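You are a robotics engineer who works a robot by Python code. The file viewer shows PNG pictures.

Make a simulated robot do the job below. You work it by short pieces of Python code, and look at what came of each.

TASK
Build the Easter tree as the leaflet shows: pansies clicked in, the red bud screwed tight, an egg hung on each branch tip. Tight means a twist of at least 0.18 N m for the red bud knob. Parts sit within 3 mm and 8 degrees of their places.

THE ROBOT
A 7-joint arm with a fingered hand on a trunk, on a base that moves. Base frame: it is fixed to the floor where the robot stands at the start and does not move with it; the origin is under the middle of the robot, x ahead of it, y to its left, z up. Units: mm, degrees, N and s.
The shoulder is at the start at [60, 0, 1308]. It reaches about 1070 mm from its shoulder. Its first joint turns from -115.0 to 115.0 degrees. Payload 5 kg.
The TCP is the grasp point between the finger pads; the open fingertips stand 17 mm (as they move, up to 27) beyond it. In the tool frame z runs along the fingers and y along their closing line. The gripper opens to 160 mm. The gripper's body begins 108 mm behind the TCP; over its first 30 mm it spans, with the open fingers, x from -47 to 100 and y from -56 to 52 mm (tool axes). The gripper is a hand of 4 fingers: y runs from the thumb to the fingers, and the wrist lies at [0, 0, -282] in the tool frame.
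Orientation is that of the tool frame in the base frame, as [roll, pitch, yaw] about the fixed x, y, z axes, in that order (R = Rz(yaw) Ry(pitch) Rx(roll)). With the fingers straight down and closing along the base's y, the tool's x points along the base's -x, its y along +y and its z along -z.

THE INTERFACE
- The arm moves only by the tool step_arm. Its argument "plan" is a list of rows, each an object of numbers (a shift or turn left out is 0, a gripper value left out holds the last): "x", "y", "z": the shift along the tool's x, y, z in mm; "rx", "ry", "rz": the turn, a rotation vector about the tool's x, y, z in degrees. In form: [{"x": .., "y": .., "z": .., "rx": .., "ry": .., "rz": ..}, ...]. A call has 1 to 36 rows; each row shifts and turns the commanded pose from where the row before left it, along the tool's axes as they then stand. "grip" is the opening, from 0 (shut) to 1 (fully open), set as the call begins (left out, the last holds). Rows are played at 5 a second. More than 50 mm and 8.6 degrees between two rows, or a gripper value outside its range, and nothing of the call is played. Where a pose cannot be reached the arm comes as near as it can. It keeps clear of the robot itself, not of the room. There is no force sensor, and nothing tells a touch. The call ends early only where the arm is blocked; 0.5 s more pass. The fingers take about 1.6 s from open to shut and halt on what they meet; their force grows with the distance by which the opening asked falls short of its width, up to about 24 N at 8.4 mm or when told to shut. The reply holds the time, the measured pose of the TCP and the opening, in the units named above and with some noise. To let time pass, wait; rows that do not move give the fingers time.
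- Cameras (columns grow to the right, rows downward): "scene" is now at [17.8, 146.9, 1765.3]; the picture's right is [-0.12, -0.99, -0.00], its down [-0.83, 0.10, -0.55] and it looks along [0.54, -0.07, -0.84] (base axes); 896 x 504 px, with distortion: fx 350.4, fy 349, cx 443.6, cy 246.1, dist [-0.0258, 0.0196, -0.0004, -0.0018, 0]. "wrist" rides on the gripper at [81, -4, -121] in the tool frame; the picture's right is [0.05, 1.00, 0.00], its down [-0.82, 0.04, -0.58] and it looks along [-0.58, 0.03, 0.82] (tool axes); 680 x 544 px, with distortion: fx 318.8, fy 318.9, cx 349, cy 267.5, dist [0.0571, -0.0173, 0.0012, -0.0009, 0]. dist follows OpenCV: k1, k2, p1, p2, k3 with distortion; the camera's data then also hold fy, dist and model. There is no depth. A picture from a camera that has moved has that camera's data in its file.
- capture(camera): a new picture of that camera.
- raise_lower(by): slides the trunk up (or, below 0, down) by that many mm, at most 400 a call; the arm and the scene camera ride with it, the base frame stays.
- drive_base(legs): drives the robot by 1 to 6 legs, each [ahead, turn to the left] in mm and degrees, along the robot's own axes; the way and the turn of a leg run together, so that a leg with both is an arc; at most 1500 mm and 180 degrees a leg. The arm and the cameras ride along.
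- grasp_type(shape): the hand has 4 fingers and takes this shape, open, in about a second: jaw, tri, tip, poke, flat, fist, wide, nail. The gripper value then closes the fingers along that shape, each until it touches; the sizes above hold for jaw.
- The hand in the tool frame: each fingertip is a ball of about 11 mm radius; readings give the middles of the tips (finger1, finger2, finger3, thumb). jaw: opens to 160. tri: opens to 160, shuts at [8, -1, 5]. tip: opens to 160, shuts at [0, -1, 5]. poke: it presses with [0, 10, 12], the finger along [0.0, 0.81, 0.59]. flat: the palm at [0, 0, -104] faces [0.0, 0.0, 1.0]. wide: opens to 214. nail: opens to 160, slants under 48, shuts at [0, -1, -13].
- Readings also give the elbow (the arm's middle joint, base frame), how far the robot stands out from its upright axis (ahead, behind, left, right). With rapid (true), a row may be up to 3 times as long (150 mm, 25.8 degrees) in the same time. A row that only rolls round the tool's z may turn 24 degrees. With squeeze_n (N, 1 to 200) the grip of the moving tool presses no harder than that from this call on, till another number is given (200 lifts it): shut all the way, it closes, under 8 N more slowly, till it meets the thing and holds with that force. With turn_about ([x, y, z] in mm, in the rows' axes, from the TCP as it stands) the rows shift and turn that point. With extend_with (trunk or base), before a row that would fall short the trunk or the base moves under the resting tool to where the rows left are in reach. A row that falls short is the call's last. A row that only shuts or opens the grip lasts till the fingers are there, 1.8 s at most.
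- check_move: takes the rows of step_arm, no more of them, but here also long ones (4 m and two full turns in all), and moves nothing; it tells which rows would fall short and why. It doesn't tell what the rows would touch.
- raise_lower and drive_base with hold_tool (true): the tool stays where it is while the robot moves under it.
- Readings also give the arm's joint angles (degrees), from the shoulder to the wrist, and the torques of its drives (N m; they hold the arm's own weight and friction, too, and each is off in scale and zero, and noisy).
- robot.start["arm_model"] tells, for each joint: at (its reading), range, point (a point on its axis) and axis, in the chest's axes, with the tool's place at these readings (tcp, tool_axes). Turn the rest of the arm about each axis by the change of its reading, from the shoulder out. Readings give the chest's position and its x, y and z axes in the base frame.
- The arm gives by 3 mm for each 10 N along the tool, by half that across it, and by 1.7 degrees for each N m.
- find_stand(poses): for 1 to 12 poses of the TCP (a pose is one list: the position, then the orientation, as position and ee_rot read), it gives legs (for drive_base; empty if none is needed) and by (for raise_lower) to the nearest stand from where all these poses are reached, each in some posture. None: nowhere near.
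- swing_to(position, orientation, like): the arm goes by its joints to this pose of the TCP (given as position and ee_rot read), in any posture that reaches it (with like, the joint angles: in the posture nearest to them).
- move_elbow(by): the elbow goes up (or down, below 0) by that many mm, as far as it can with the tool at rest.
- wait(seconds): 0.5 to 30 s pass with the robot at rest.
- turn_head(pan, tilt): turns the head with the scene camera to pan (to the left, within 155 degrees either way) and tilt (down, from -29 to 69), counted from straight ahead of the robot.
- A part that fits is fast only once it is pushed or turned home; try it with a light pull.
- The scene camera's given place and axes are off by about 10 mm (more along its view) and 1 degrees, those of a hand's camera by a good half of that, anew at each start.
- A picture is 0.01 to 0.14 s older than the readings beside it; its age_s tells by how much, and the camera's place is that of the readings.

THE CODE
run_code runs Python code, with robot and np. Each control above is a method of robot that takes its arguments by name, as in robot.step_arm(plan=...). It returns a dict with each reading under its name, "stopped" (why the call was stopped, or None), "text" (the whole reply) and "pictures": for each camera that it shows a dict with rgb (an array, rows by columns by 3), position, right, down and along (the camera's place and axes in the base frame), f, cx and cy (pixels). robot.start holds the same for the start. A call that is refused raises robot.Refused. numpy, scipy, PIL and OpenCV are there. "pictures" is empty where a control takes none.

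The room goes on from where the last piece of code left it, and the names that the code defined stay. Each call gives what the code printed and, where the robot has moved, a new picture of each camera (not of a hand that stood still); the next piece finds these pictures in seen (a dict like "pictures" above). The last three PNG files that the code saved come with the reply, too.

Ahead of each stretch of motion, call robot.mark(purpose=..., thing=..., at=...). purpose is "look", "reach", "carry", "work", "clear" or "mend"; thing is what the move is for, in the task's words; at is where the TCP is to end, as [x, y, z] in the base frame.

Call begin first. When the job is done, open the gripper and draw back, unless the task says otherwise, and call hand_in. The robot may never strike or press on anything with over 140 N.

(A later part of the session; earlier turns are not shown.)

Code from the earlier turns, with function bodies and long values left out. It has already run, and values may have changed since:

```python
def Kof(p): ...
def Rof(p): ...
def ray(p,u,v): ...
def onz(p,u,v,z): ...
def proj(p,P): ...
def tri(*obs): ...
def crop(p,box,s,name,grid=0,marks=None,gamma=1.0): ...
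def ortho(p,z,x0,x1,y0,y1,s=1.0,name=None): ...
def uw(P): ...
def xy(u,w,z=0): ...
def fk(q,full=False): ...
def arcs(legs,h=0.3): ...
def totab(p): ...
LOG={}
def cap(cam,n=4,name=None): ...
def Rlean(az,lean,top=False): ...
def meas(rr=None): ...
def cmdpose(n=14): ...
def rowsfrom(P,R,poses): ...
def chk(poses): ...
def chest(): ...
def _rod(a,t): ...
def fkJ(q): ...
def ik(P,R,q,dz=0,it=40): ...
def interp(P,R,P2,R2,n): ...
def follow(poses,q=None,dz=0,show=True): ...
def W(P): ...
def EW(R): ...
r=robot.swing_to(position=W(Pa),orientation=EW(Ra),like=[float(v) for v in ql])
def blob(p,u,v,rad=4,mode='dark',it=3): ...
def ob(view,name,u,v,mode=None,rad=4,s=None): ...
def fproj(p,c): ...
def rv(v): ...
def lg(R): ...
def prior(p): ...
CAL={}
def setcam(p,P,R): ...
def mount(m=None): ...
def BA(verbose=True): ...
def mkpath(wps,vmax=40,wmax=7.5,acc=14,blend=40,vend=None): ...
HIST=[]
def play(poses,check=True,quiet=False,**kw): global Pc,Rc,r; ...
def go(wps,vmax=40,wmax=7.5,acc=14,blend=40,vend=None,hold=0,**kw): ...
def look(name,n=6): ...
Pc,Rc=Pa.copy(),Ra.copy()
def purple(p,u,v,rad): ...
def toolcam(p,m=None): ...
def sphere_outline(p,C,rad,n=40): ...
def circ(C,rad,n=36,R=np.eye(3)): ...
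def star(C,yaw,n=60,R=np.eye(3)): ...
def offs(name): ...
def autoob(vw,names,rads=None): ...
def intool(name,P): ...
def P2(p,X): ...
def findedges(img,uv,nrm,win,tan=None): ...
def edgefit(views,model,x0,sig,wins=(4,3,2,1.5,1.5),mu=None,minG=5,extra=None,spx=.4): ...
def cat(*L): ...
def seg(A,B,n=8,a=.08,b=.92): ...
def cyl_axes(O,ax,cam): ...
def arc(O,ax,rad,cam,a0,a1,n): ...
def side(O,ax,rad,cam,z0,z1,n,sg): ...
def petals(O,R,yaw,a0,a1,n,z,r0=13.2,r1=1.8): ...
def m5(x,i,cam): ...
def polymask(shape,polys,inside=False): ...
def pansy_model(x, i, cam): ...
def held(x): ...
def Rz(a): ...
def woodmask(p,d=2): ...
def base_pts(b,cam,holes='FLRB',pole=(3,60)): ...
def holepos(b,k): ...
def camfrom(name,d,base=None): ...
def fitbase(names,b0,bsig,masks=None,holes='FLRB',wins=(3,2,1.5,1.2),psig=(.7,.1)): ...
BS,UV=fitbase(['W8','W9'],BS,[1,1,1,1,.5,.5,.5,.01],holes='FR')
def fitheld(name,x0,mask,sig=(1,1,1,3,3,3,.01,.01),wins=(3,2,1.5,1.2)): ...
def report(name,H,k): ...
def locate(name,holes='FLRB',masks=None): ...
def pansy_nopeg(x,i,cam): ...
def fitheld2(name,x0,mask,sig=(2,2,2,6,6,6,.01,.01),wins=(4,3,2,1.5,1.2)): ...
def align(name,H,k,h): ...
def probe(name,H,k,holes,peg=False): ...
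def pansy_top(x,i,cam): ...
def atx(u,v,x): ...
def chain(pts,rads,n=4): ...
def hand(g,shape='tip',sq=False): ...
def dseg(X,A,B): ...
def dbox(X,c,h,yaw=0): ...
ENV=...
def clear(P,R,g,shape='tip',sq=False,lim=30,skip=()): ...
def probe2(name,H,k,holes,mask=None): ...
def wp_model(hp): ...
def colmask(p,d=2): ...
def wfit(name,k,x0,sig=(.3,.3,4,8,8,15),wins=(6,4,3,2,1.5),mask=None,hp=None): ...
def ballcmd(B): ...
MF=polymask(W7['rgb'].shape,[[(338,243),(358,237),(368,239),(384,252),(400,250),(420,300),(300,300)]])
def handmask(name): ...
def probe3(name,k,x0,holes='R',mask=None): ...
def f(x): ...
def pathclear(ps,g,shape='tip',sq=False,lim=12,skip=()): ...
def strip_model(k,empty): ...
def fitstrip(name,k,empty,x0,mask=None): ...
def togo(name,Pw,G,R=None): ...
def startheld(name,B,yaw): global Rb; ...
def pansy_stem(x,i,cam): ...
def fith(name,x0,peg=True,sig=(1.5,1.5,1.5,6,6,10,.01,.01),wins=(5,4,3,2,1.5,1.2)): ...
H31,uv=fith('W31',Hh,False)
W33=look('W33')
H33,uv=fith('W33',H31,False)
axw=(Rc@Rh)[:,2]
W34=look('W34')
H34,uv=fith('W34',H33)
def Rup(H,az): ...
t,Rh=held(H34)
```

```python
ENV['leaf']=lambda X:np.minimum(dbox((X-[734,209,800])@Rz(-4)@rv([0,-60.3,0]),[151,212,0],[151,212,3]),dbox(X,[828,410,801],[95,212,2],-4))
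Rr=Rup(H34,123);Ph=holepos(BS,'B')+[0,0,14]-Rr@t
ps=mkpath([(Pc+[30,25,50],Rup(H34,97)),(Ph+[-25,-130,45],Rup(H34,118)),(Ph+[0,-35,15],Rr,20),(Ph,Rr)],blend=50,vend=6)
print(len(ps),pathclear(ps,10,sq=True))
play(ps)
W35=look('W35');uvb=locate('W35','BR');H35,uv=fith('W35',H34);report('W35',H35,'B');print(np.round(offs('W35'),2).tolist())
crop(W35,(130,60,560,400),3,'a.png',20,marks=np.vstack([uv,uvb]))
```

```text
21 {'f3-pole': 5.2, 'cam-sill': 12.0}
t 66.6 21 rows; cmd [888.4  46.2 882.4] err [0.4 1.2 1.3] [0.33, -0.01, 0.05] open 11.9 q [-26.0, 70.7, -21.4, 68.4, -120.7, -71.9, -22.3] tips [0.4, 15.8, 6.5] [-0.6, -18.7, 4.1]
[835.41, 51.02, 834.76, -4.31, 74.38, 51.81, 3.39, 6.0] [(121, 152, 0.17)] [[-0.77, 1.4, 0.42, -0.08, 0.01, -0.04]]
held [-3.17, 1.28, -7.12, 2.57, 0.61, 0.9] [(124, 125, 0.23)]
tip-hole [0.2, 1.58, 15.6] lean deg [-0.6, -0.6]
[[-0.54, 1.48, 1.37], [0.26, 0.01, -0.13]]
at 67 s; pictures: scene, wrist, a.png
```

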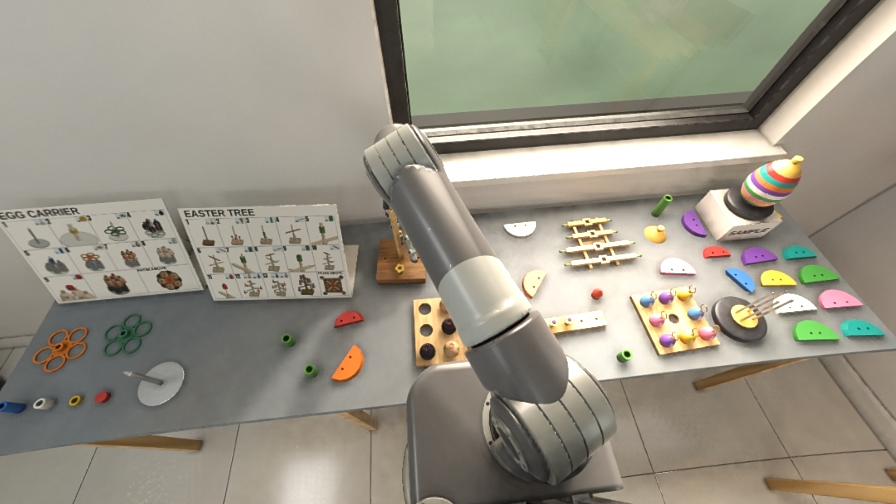

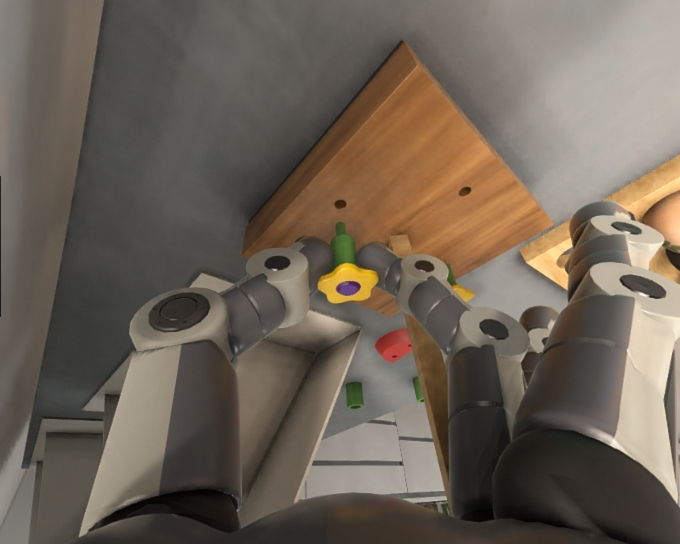

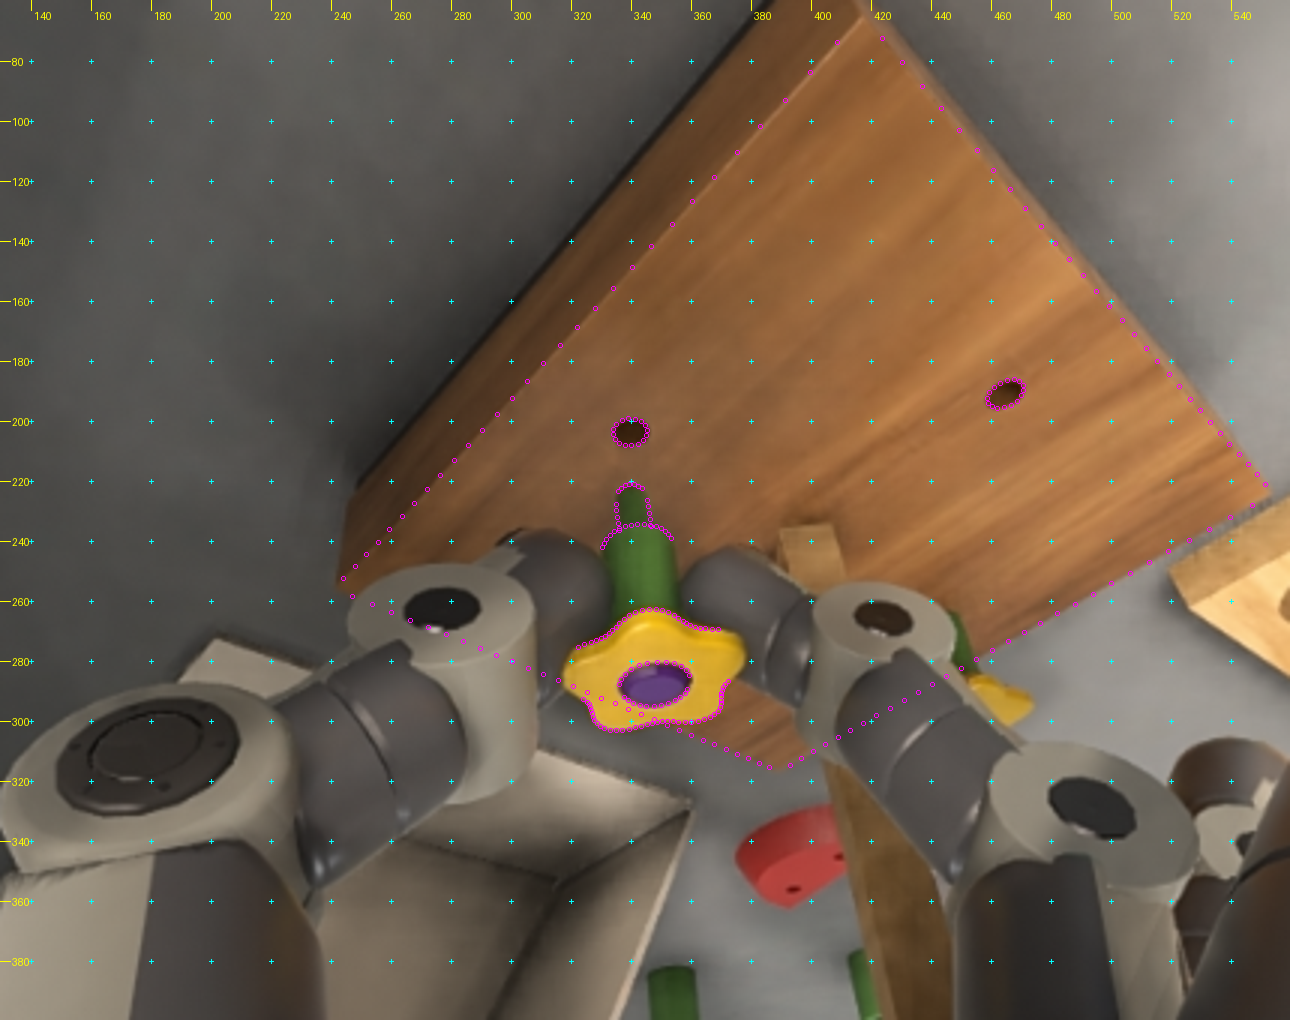

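```python
Pz,Rn=align('W35',H35,'B',0)
go([(Pz+[0,0,6],Rn),(Pz+[0,0,2],Rn)],vmax=6,acc=4,blend=3)
def probe4(name,H,k,holes,peg=True):
    p=look(name);locate(name,holes);Hn,uv=fith(name,H,peg);e,ax=report(name,Hn,k);print('   give',np.round(offs(name)[0],2).tolist());return Hn,uv,e
H36,uv,e=probe4('W36',H35,'B','R')
crop(LOG['W36'],(310,200,380,270),12,'a.png',10,marks=np.vstack([uv,proj(CAL['W36'],circ(holepos(BS,'B'),3.4,12))]),gamma=.7)
```

```text
t 67.9 5 rows; cmd [888.5  45.  868.8] err [-0.4 -0.   0.5] [0.2, 0.11, -0.08] open 11.9 q [-25.8, 72.8, -21.5, 66.4, -120.8, -72.4, -21.3] tips [0.4, 15.8, 6.5] [-0.6, -18.7, 4.1]
[835.41, 51.02, 834.76, -4.31, 74.38, 51.81, 3.39, 6.0] [(111, 136, 0.21)] [[-0.82, 0.96, 0.35, 0.01, 0.01, -0.04]]
held [-2.77, 1.24, -7.6, 2.48, 1.02, 0.91] [(125, 125, 0.23)]
tip-hole [0.16, -1.58, 1.42] lean deg [-0.1, 0.5]
   give [-0.79, 0.61, 0.44]
at 68 s; pictures: scene, wrist, a.png
```

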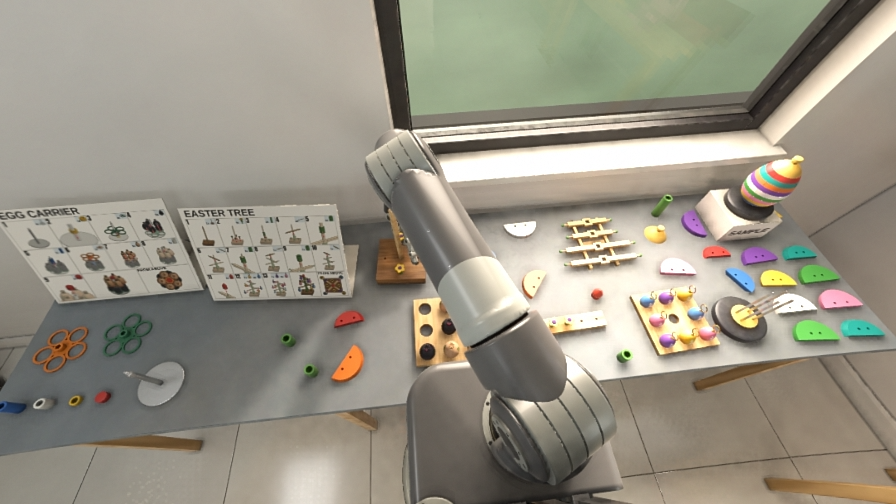

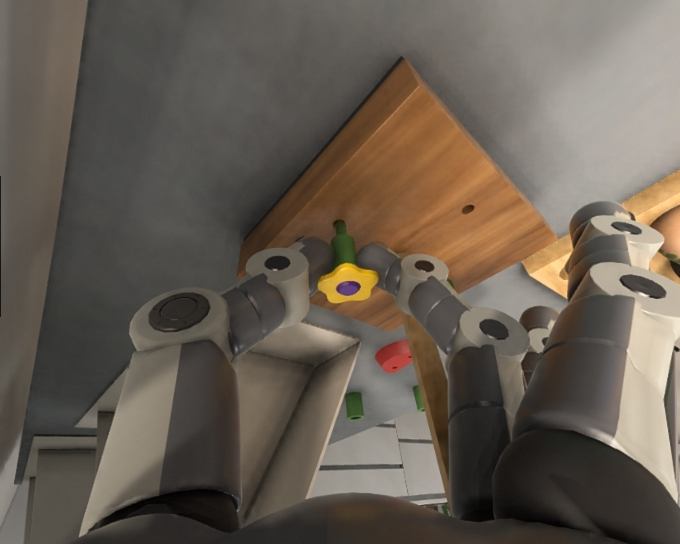

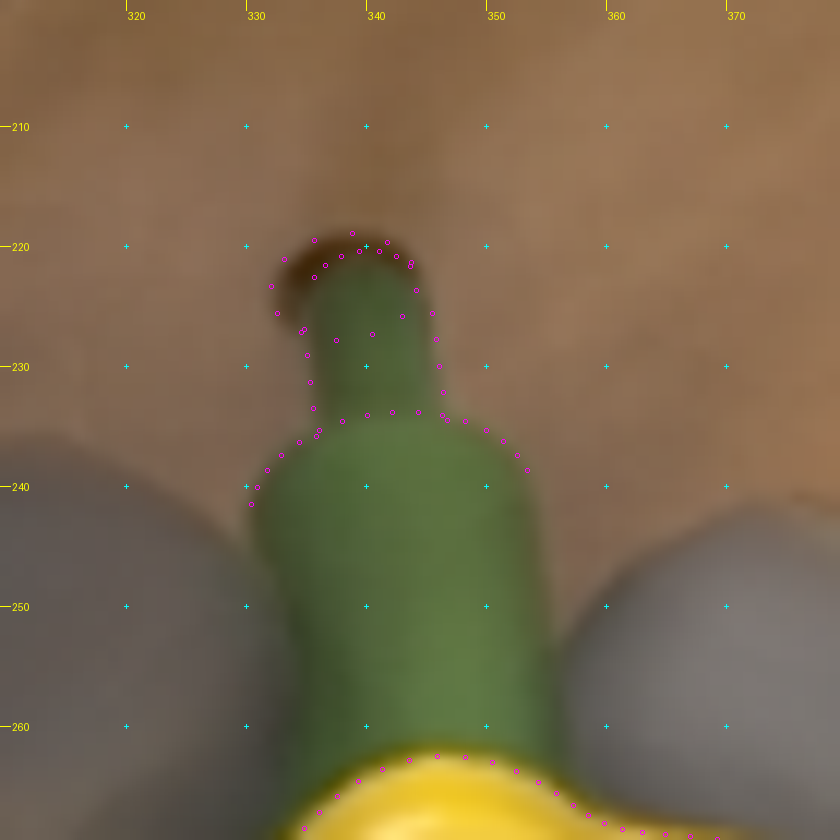

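```python
Hm=(H34+2*H35)/3;Hm[3:6]=H35[3:6]
e,_=report('W36',H35,'B');report('W36',Hm,'B')
play([(Pc+[-e[0]*.5,-e[1]-.7,-.5],Rc)])
W37=look('W37');locate('W37','R');e,_=report('W37',H35,'B');print(np.round(offs('W37')[0],2).tolist())
tc=toolcam(W37)
crop(W37,(310,200,380,270),12,'a.png',10,marks=np.vstack([P2(tc,pansy_stem(H35,0,tc)[0]),proj(CAL['W37'],circ(holepos(BS,'B'),3.4,12))]),gamma=.7)
```

```text
tip-hole [-0.31, -0.92, 1.07] lean deg [0.1, 0.1]
tip-hole [-0.42, -0.83, 1.0] lean deg [0.1, 0.1]
t 68.3 1 rows; cmd [888.6  45.2 868.3] err [-0.6 -0.2  1. ] [0.2, 0.11, -0.08] open 11.9 q [-25.8, 72.8, -21.5, 66.4, -120.8, -72.4, -21.3] tips [0.4, 15.8, 6.5] [-0.6, -18.7, 4.1]
[835.41, 51.02, 834.76, -4.31, 74.38, 51.81, 3.39, 6.0] [(109, 136, 0.2)] [[-0.88, 0.95, 0.51, 0.01, 0.01, -0.04]]
tip-hole [-0.31, -0.84, 1.05] lean deg [0.1, 0.1]
[-0.96, 0.48, 0.92]
at 68 s; pictures: scene, wrist, a.png
```

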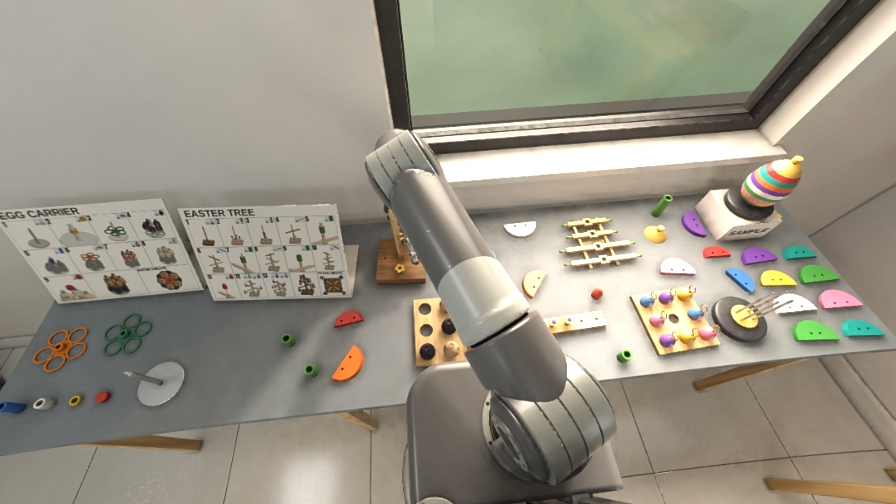

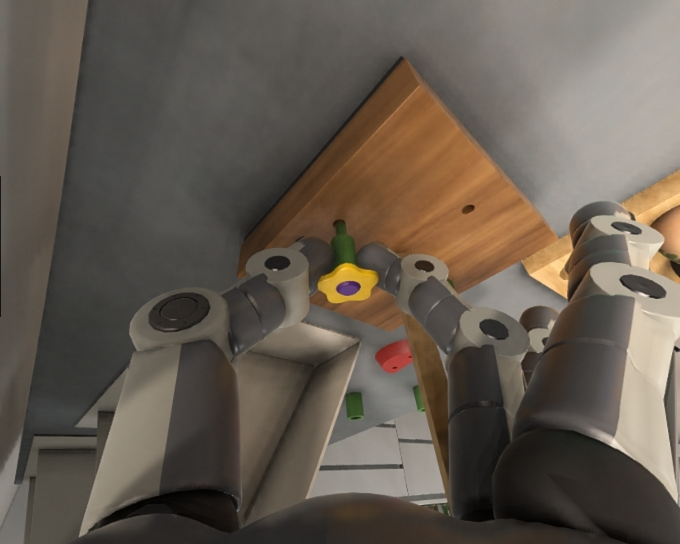

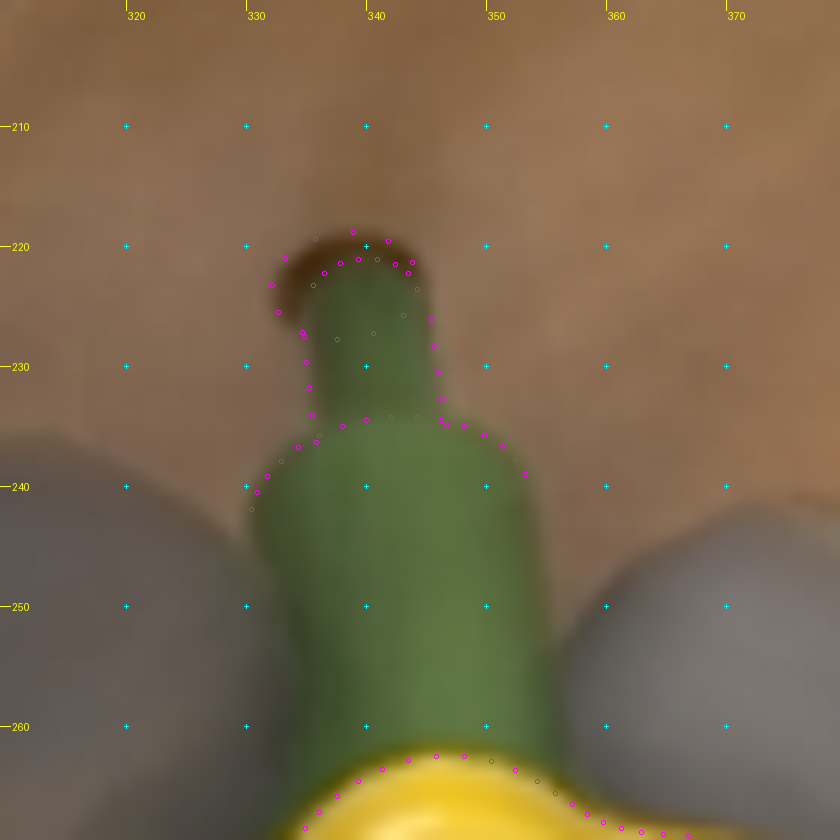

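```python
play([(Pc+[.15,.45,0],Rc)]*3)
W38=look('W38');locate('W38','R');e,_=report('W38',H35,'B');print(np.round(offs('W38')[0],2).tolist())
crop(W38,(310,200,380,270),12,'a.png',10,marks=np.vstack([P2(tc,pansy_stem(H35,0,tc)[0]),proj(CAL['W38'],circ(holepos(BS,'B'),3.4,12))]),gamma=.7)
```

```text
t 69.0 3 rows; cmd [888.8  45.6 868.3] err [-1.4  0.2  1.6] [0.2, 0.11, -0.08] open 11.9 q [-25.9, 72.9, -21.5, 66.2, -120.8, -72.4, -21.1] tips [0.4, 15.8, 6.5] [-0.6, -18.7, 4.1]
[835.41, 51.02, 834.76, -4.31, 74.38, 51.81, 3.39, 6.0] [(110, 136, 0.2)] [[-0.45, 0.89, -0.39, -0.05, 0.01, -0.06]]
tip-hole [-0.13, 0.38, 0.81] lean deg [0.1, 0.1]
[-0.94, 1.27, 0.68]
at 69 s; pictures: scene, wrist, a.png
```

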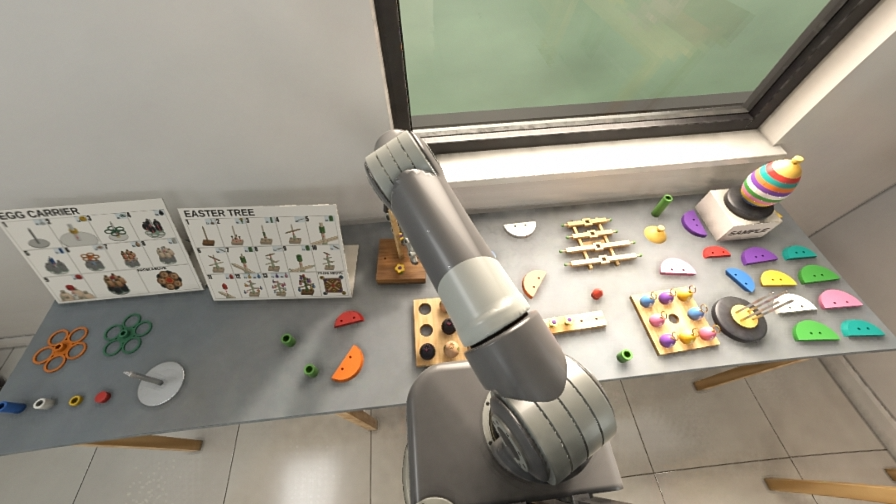

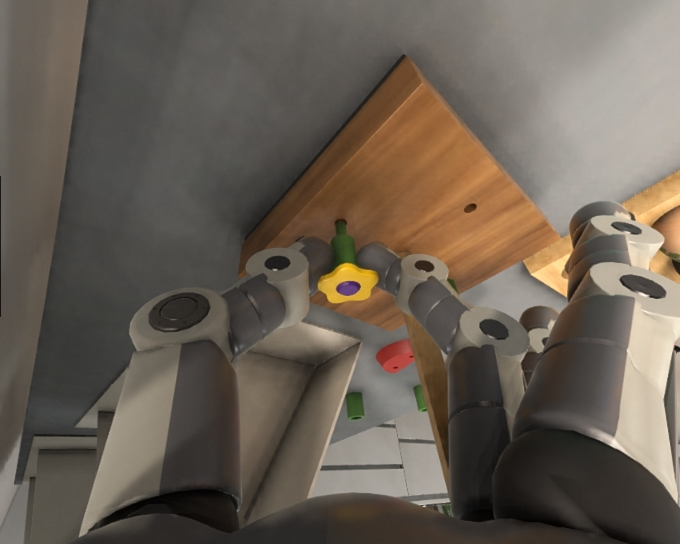

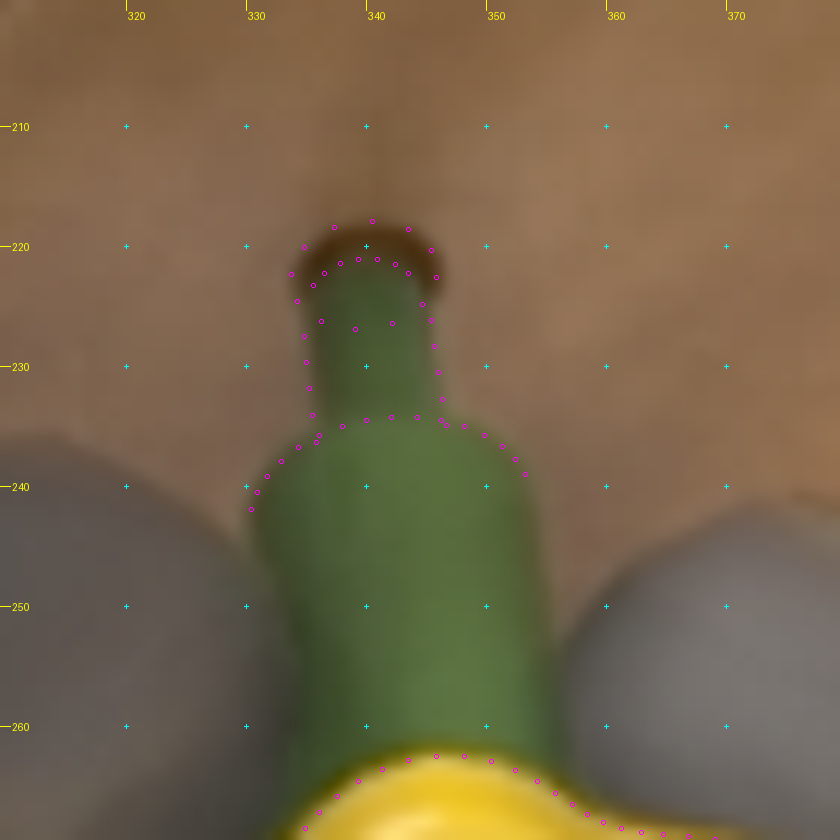

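```python
Z0=Pc+[0,0,-e[2]]
robot.mark(purpose='work',thing='pansy',at=W(Z0+[0,0,-16]))
play([(Z0+[0,0,-d],Rc) for d in (0.5,2,3.2)])
H39,uv,e=probe4('W39',H35,'B','R',False)
crop(LOG['W39'],(310,200,380,300),9,'a.png',10,marks=np.vstack([uv]),gamma=.7)
```

```text
t 70.0 3 rows; cmd [888.8  45.6 864.3] err [0.2 0.  1.2] [0.2, 0.11, -0.08] open 11.9 q [-25.8, 73.3, -21.5, 65.9, -120.8, -72.3, -21.2] tips [0.4, 15.8, 6.5] [-0.4, -17.0, 2.8]
[835.41, 51.02, 834.76, -4.31, 74.38, 51.81, 3.39, 6.0] [(105, 136, 0.2)] [[-0.99, 0.72, 0.51, -0.06, 0.05, -0.03]]
held [-2.35, 1.3, -8.19, 2.36, -0.26, 0.77] [(108, 108, 0.17)]
tip-hole [-0.02, -0.37, -1.69] lean deg [0.7, -0.5]
   give [-1.04, 0.9, 1.38]
at 70 s; pictures: scene, wrist, a.png
```

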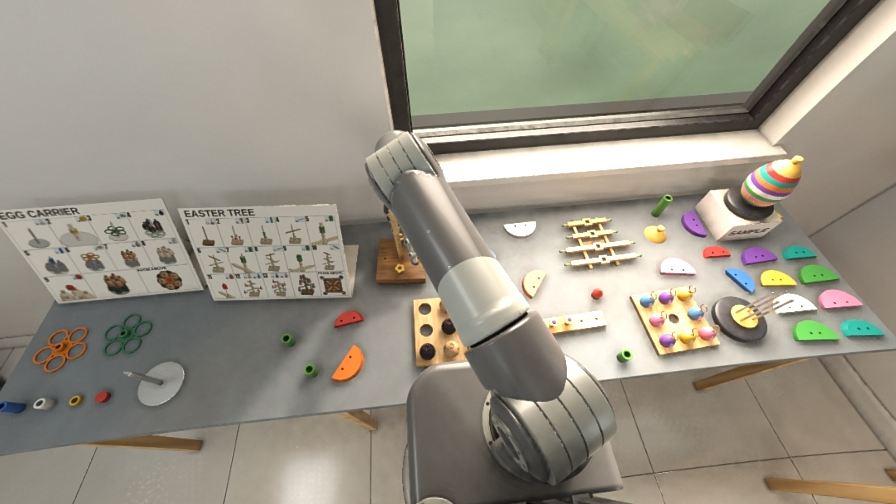

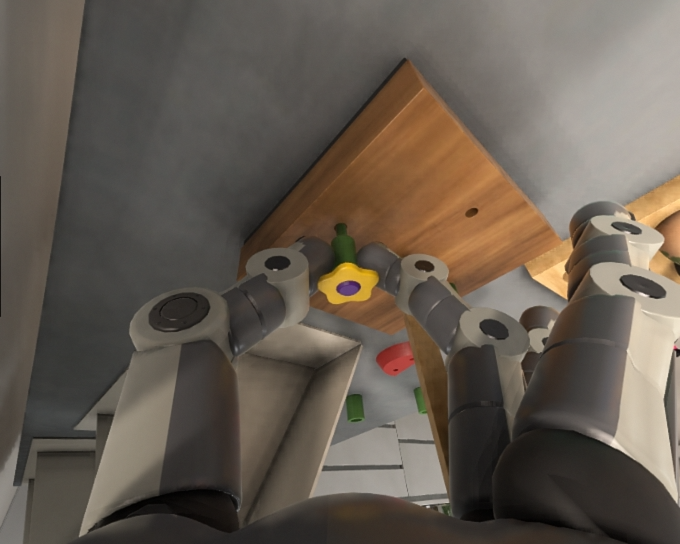

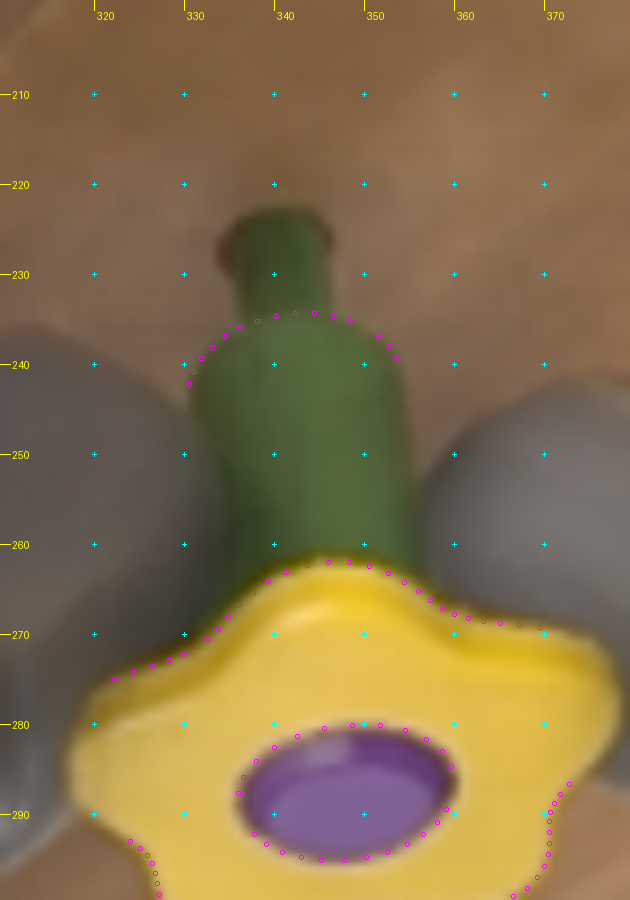

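```python
play([(Z0+[0,0,-d],Rc) for d in (6,9,11.5,13.5,15.5,17.5,17.5)],squeeze_n=16)
H40,uv,e=probe4('W40',H39,'B','R',False)
crop(LOG['W40'],(310,200,380,300),9,'a.png',10,marks=np.vstack([uv]),gamma=.7)
```

```text
t 71.5 7 rows; cmd [888.8  45.6 850. ] err [0.8 1.1 5. ] [0.35, -0.48, -0.14] open 11.3 q [-25.7, 74.5, -21.4, 65.0, -120.5, -71.5, -21.7] tips [0.1, 13.8, 5.0] [-0.4, -15.1, 3.0]
[835.41, 51.02, 834.76, -4.31, 74.38, 51.82, 3.39, 6.0] [(47, 136, 0.34)] [[-4.22, 2.41, -4.12, -0.0, -0.08, -0.04]]
held [-1.78, 1.96, -9.12, 0.01, -3.07, 1.44] [(108, 108, 0.16)]
tip-hole [-4.73, 1.8, -16.7] lean deg [3.7, -1.7]
   give [-3.49, 3.24, -0.23]
at 72 s; pictures: scene, wrist, a.png
```

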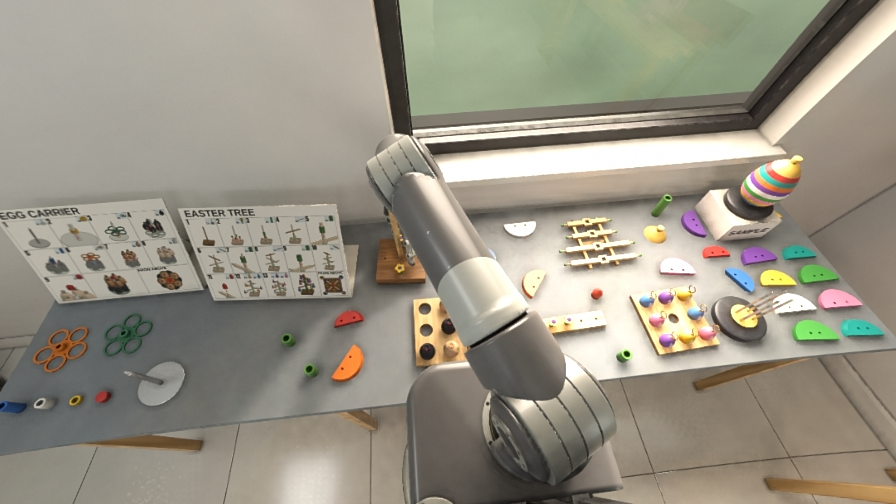

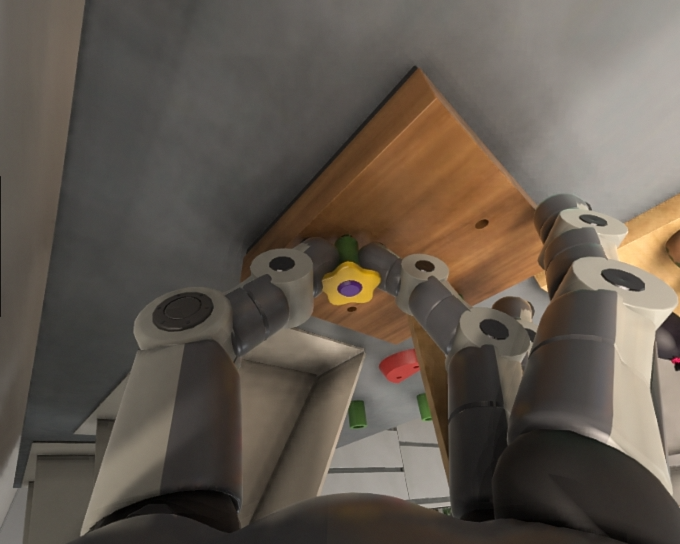

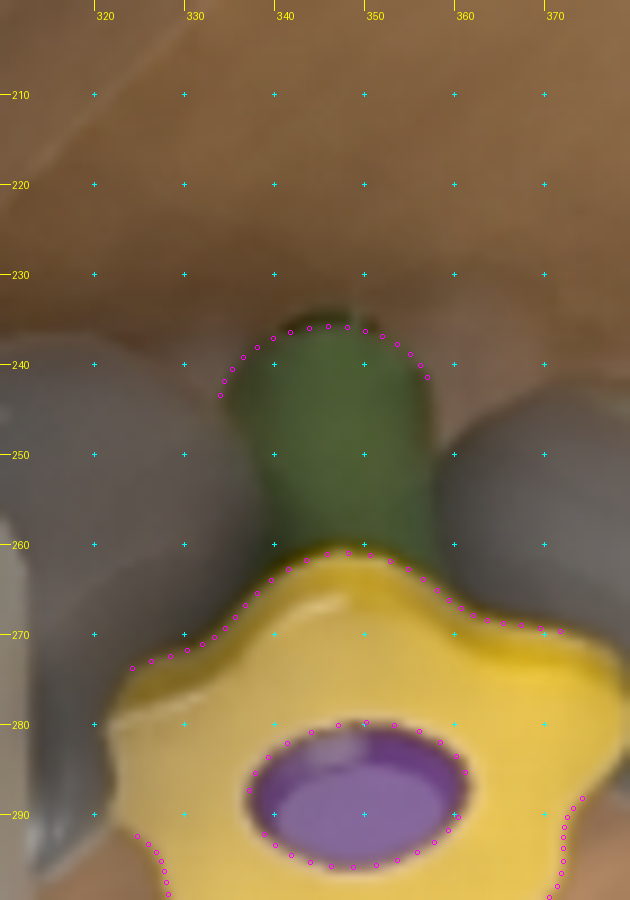

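```python
def locate(name,holes='FLRB',masks=None,wins=(9,6,4,3,2,1.5,1.2)):
    b,UV=fitbase([name],BS,[.01]*8,holes=holes,masks=masks,psig=(2.5,.15),wins=wins);return UV[0]
P,R=meas();P0,R0=prior(LOG['W40']);CAL['W40']['d']=np.r_[P-P0+[-1,.5,0],0,0,0]
uvb=locate('W40','RL');report('W40',H40,'B');print(np.round(offs('W40'),2).tolist(),r['joint torques'],HIST[-2][2]['joint torques'],r['fingertips'])
crop(LOG['W40'],(200,50,640,400),3.2,'a.png',20,marks=uvb,gamma=.8)
P,R=CAL['W40']['tool'];print(clear(P,R,8,sq=True,lim=14))
S5=cap('scene',6,'S5');crop(S5,(360,200,450,300),10,'b.png',gamma=.8)
```

```text
[835.41, 51.02, 834.76, -4.31, 74.38, 51.81, 3.39, 6.0] [(107, 152, 0.21)] [[-0.31, 1.46, 3.01, 0.03, 0.0, 0.09]]
tip-hole [-0.87, 0.87, -9.56] lean deg [3.8, -1.7]
[[0.42, 2.29, 6.91], [0.37, -0.4, -0.06]] [0.23, -22.81, -4.07, -3.38, -0.19, 0.82, 0.04] [1.35, -28.67, -4.51, -4.97, 0.19, -0.31, -0.01] [[29.6, 94.4, 4.9], [0.1, 13.8, 5.0], [-29.7, 93.3, 5.3], [-0.4, -15.1, 3.0]]
{'thumb-base': 3.3, 'finger-base': 7.1, 'f1-base': 9.9, 'f3-pole': 3.3, 'body-pole': 13.7, 'cam-sill': 9.8}
at 72 s; pictures: a.png, b.png
```

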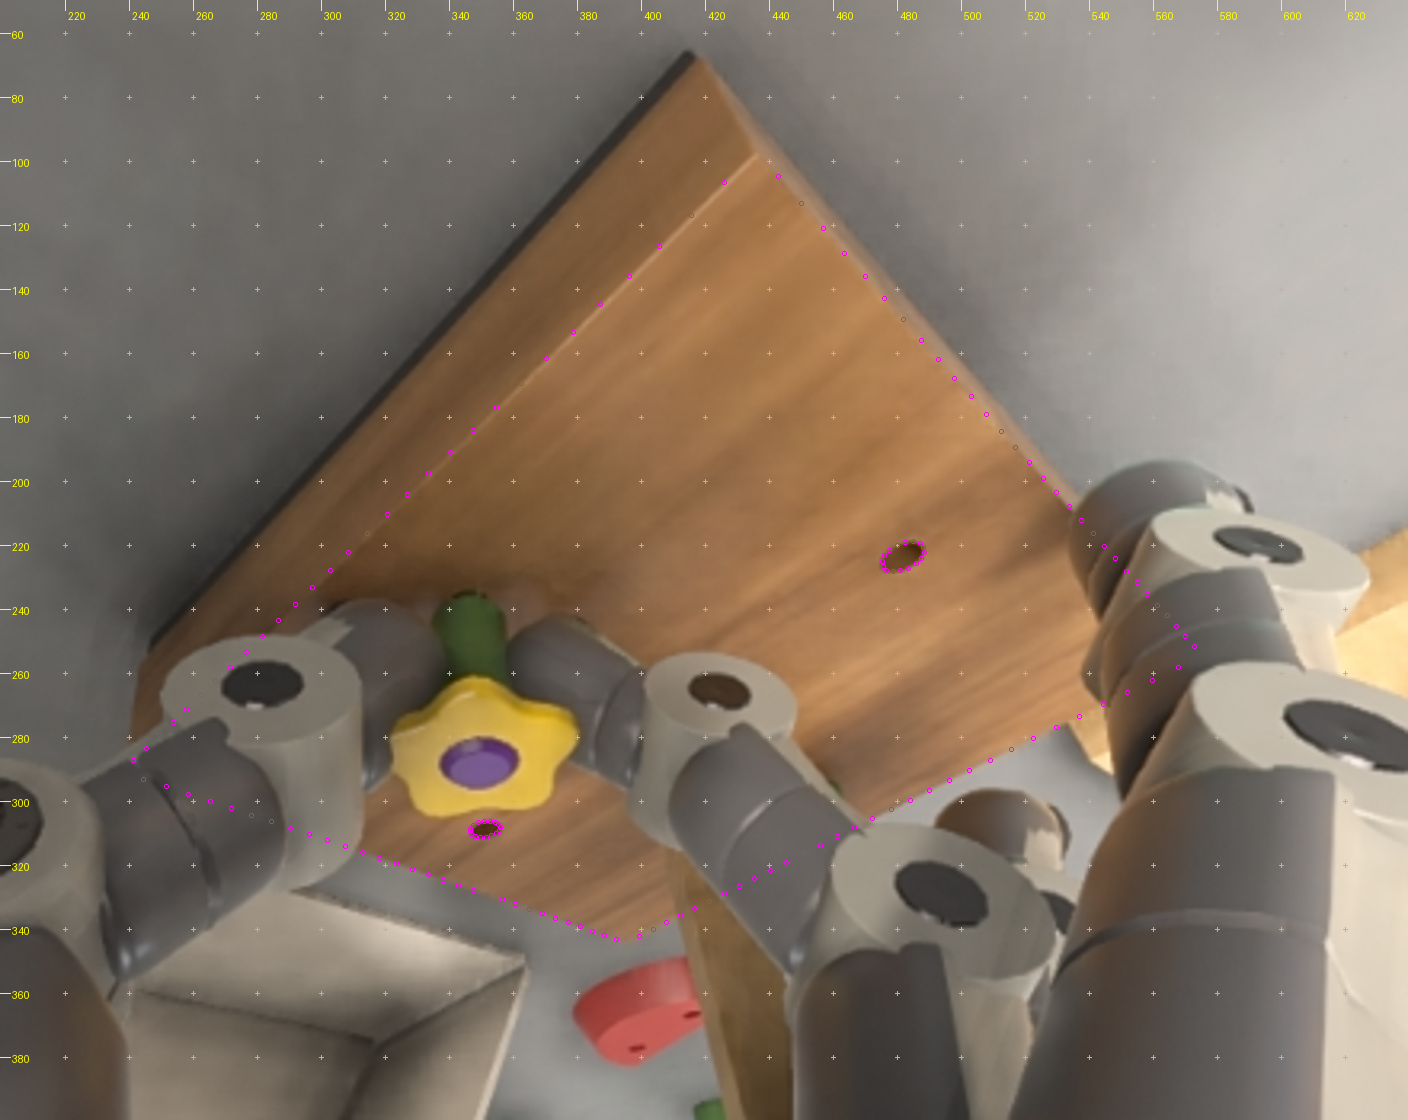

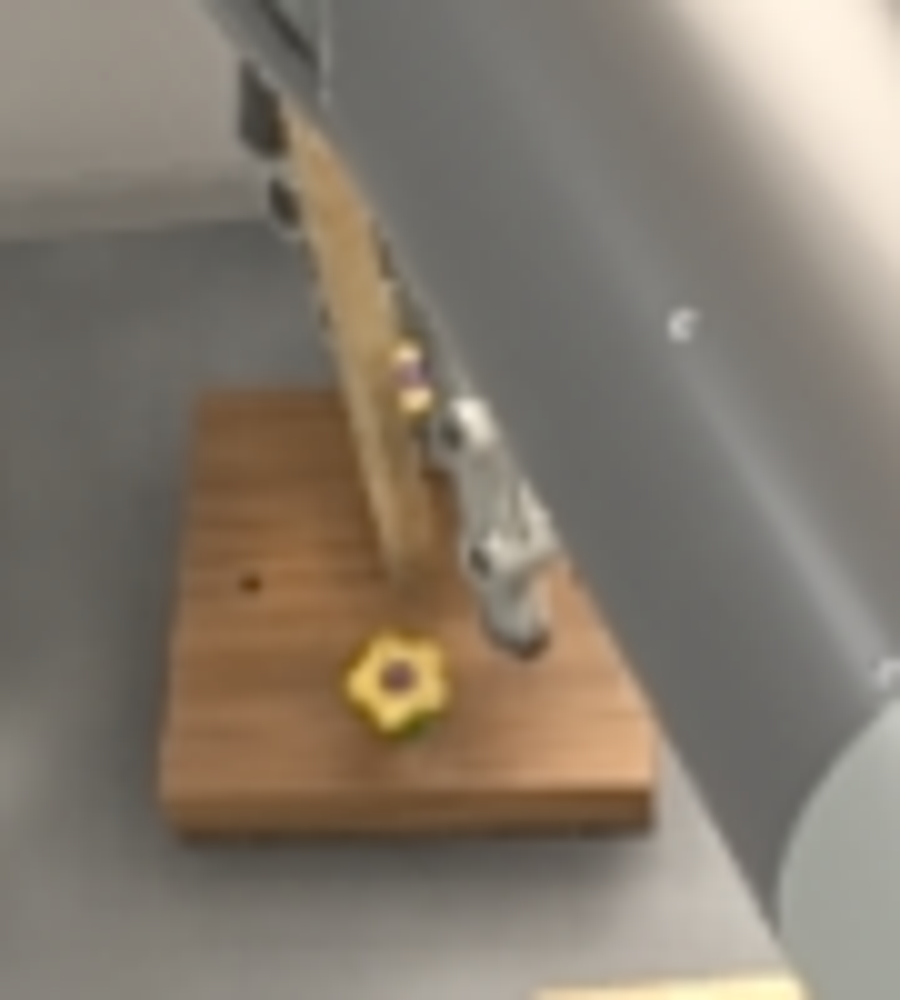

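```python
Z1=Pc+[0,0,5.5]
play([(Pc+[0,0,3],Rc),(Z1,Rc)],quiet=True)
Rp_=Rlean(113,25)@rv([4,0,0])
Fb=np.array([0,8.7,6.])
Pp=holepos(BS,'B')+[0,0,-12.7+54.8+6]-Rp_@Fb
print(clear(Pp,Rp_,0,sq=True,lim=14),clear(Pp-[0,0,9],Rp_,0,sq=True,lim=14))
ps=mkpath([(Z1+[0,0,25],Rc),(Z1+[0,0,36],Rlean(118,21)@rv([-1,0,0]))],vmax=15,acc=7,blend=10)
print(pathclear(ps,33))
play([(Z1,Rc)]*2+ps,grip=33/160)
W41=look('W41');locate('W41','RL')
yaw0=np.degrees(np.arctan2(*((CAL['W40']['tool'][1]@held(H40)[1])[[1,0],0])))
X41,uv,dome,axw=wfit('W41','B',np.array([0,0,-11.5,0,0,yaw0]),sig=(.3,.3,3,4,4,15),wins=(4,3,2,1.5))
crop(W41,(290,160,400,280),8,'a.png',10,marks=uv,gamma=.7)
```

```text
{'f3-pole': 6.6} {'f1-base': 10.9, 'f3-pole': 6.6, 'f3-pF': 6.7}
{'thumb-base': 3.2, 'finger-base': 10.4, 'f3-pole': 6.8, 'cam-sill': 9.5, 'finger-pole': 11.5}
t 74.9 8 rows; cmd [888.8  45.6 891.5] err [ 0.8  1.3 -0.5] [-0.31, 0.15, 0.21] open 32.9 q [-22.7, 67.2, -19.0, 75.2, -115.2, -66.3, -28.6] tips [0.0, 26.7, 5.0] [0.2, -28.5, 4.0]
[835.41, 51.02, 834.76, -4.31, 74.38, 51.82, 3.39, 6.0] [(132, 152, 0.15)] [[-0.49, 0.52, 0.2, -0.12, 0.06, 0.07]]
pansy tip [-0.22, -0.33, -12.5] tilt [-0.5, -0.3, 21.3] [(130, 130, 0.16)]
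at 75 s; pictures: scene, wrist, a.png
```

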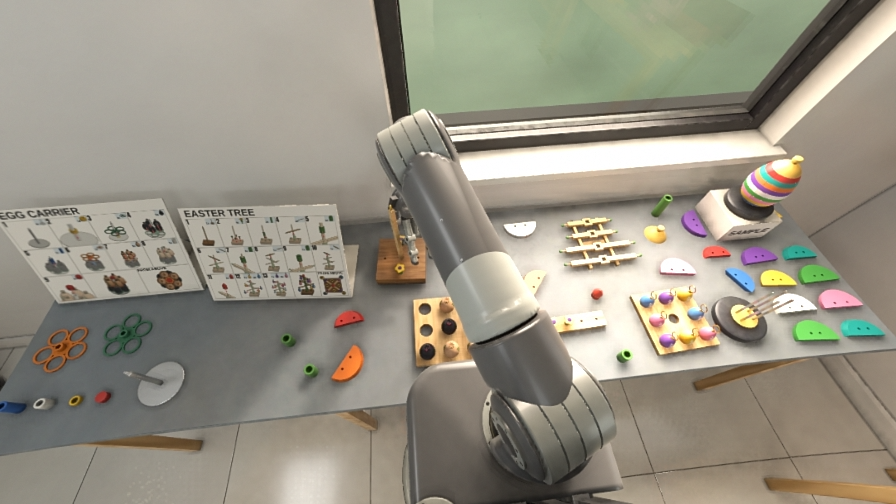

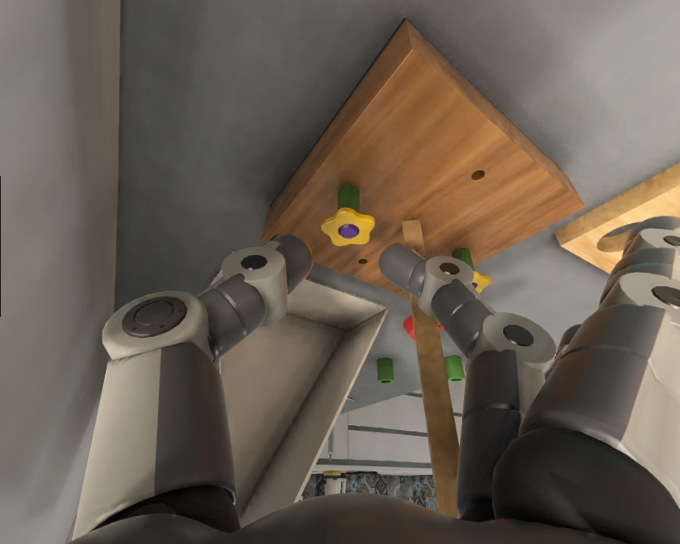

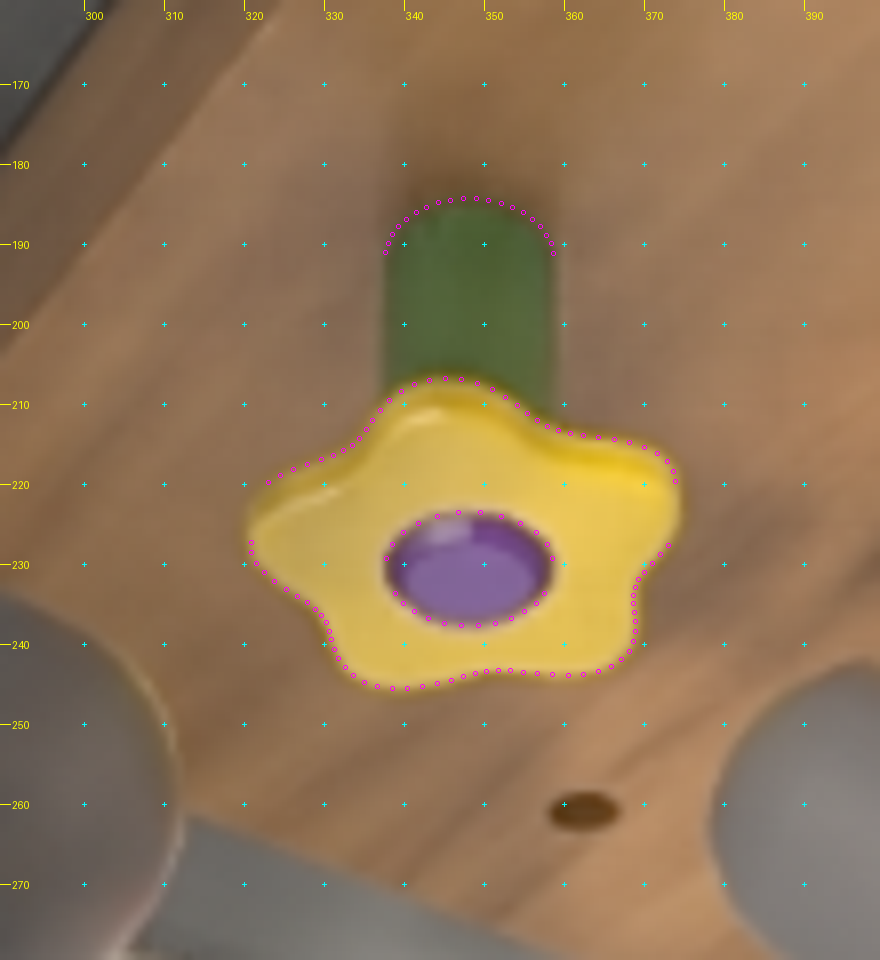

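```python
def press(name,k,Rp,nm):
    dP,dr=offs(name);Pp=holepos(BS,k)+[0,0,54.8]-Rp@Fb-dP   # ball touching a pansy at depth 0
    robot.mark(purpose='work',thing='pansy',at=W(Pp-[0,0,18]))
    ps=mkpath([(np.r_[Pp[:2],max(Pc[2],Pp[2]-5)],Rp),(Pp-[0,0,9],Rp)],vmax=8,acc=5,wmax=4,blend=3)
    ps=[ps[0]]*max(0,4-len(ps))+ps
    ps+=[(Pp-[0,0,d],Rp) for d in (12,15,18,18)]
    print(pathclear(ps,0,sq=True));play(ps,grip=0,squeeze_n=16);return Pp
Pp=press('W41','B',Rp_,'W42')
X42,uv,_,_=probe3('W42','B',X41,'R',MF)
crop(LOG['W42'],(300,190,410,290),9,'a.png',10,marks=uv,gamma=.7)
```

```text
{'f3-pole': 7.4, 'f3-pF': 4.5, 'f1-base': 8.4}
t 77.2 9 rows; cmd [895.9  46.9 877.3] err [-1.2  1.4  6.2] [0.08, 0.33, 0.43] open 0.0 q [-18.7, 66.6, -15.7, 79.4, -109.0, -60.4, -35.5] tips [-0.9, 9.4, 4.9] [-0.8, -8.2, 4.3]
[835.41, 51.02, 834.76, -4.31, 74.38, 51.81, 3.39, 6.0] [(99, 136, 0.23)] [[-1.28, 0.05, 1.55, -0.01, 0.01, 0.05]]
ball: depth by contact 12.3 lat [-2.  -0.5] give [-2.11, 0.44, 5.92] [2.59, -22.31, -4.44, -5.01, 0.27, 2.04]
pansy tip [-0.1, -0.0, -13.95] tilt [-0.7, -0.0, 17.6] [(61, 130, 0.4)]
at 77 s; pictures: scene, wrist, a.png
```

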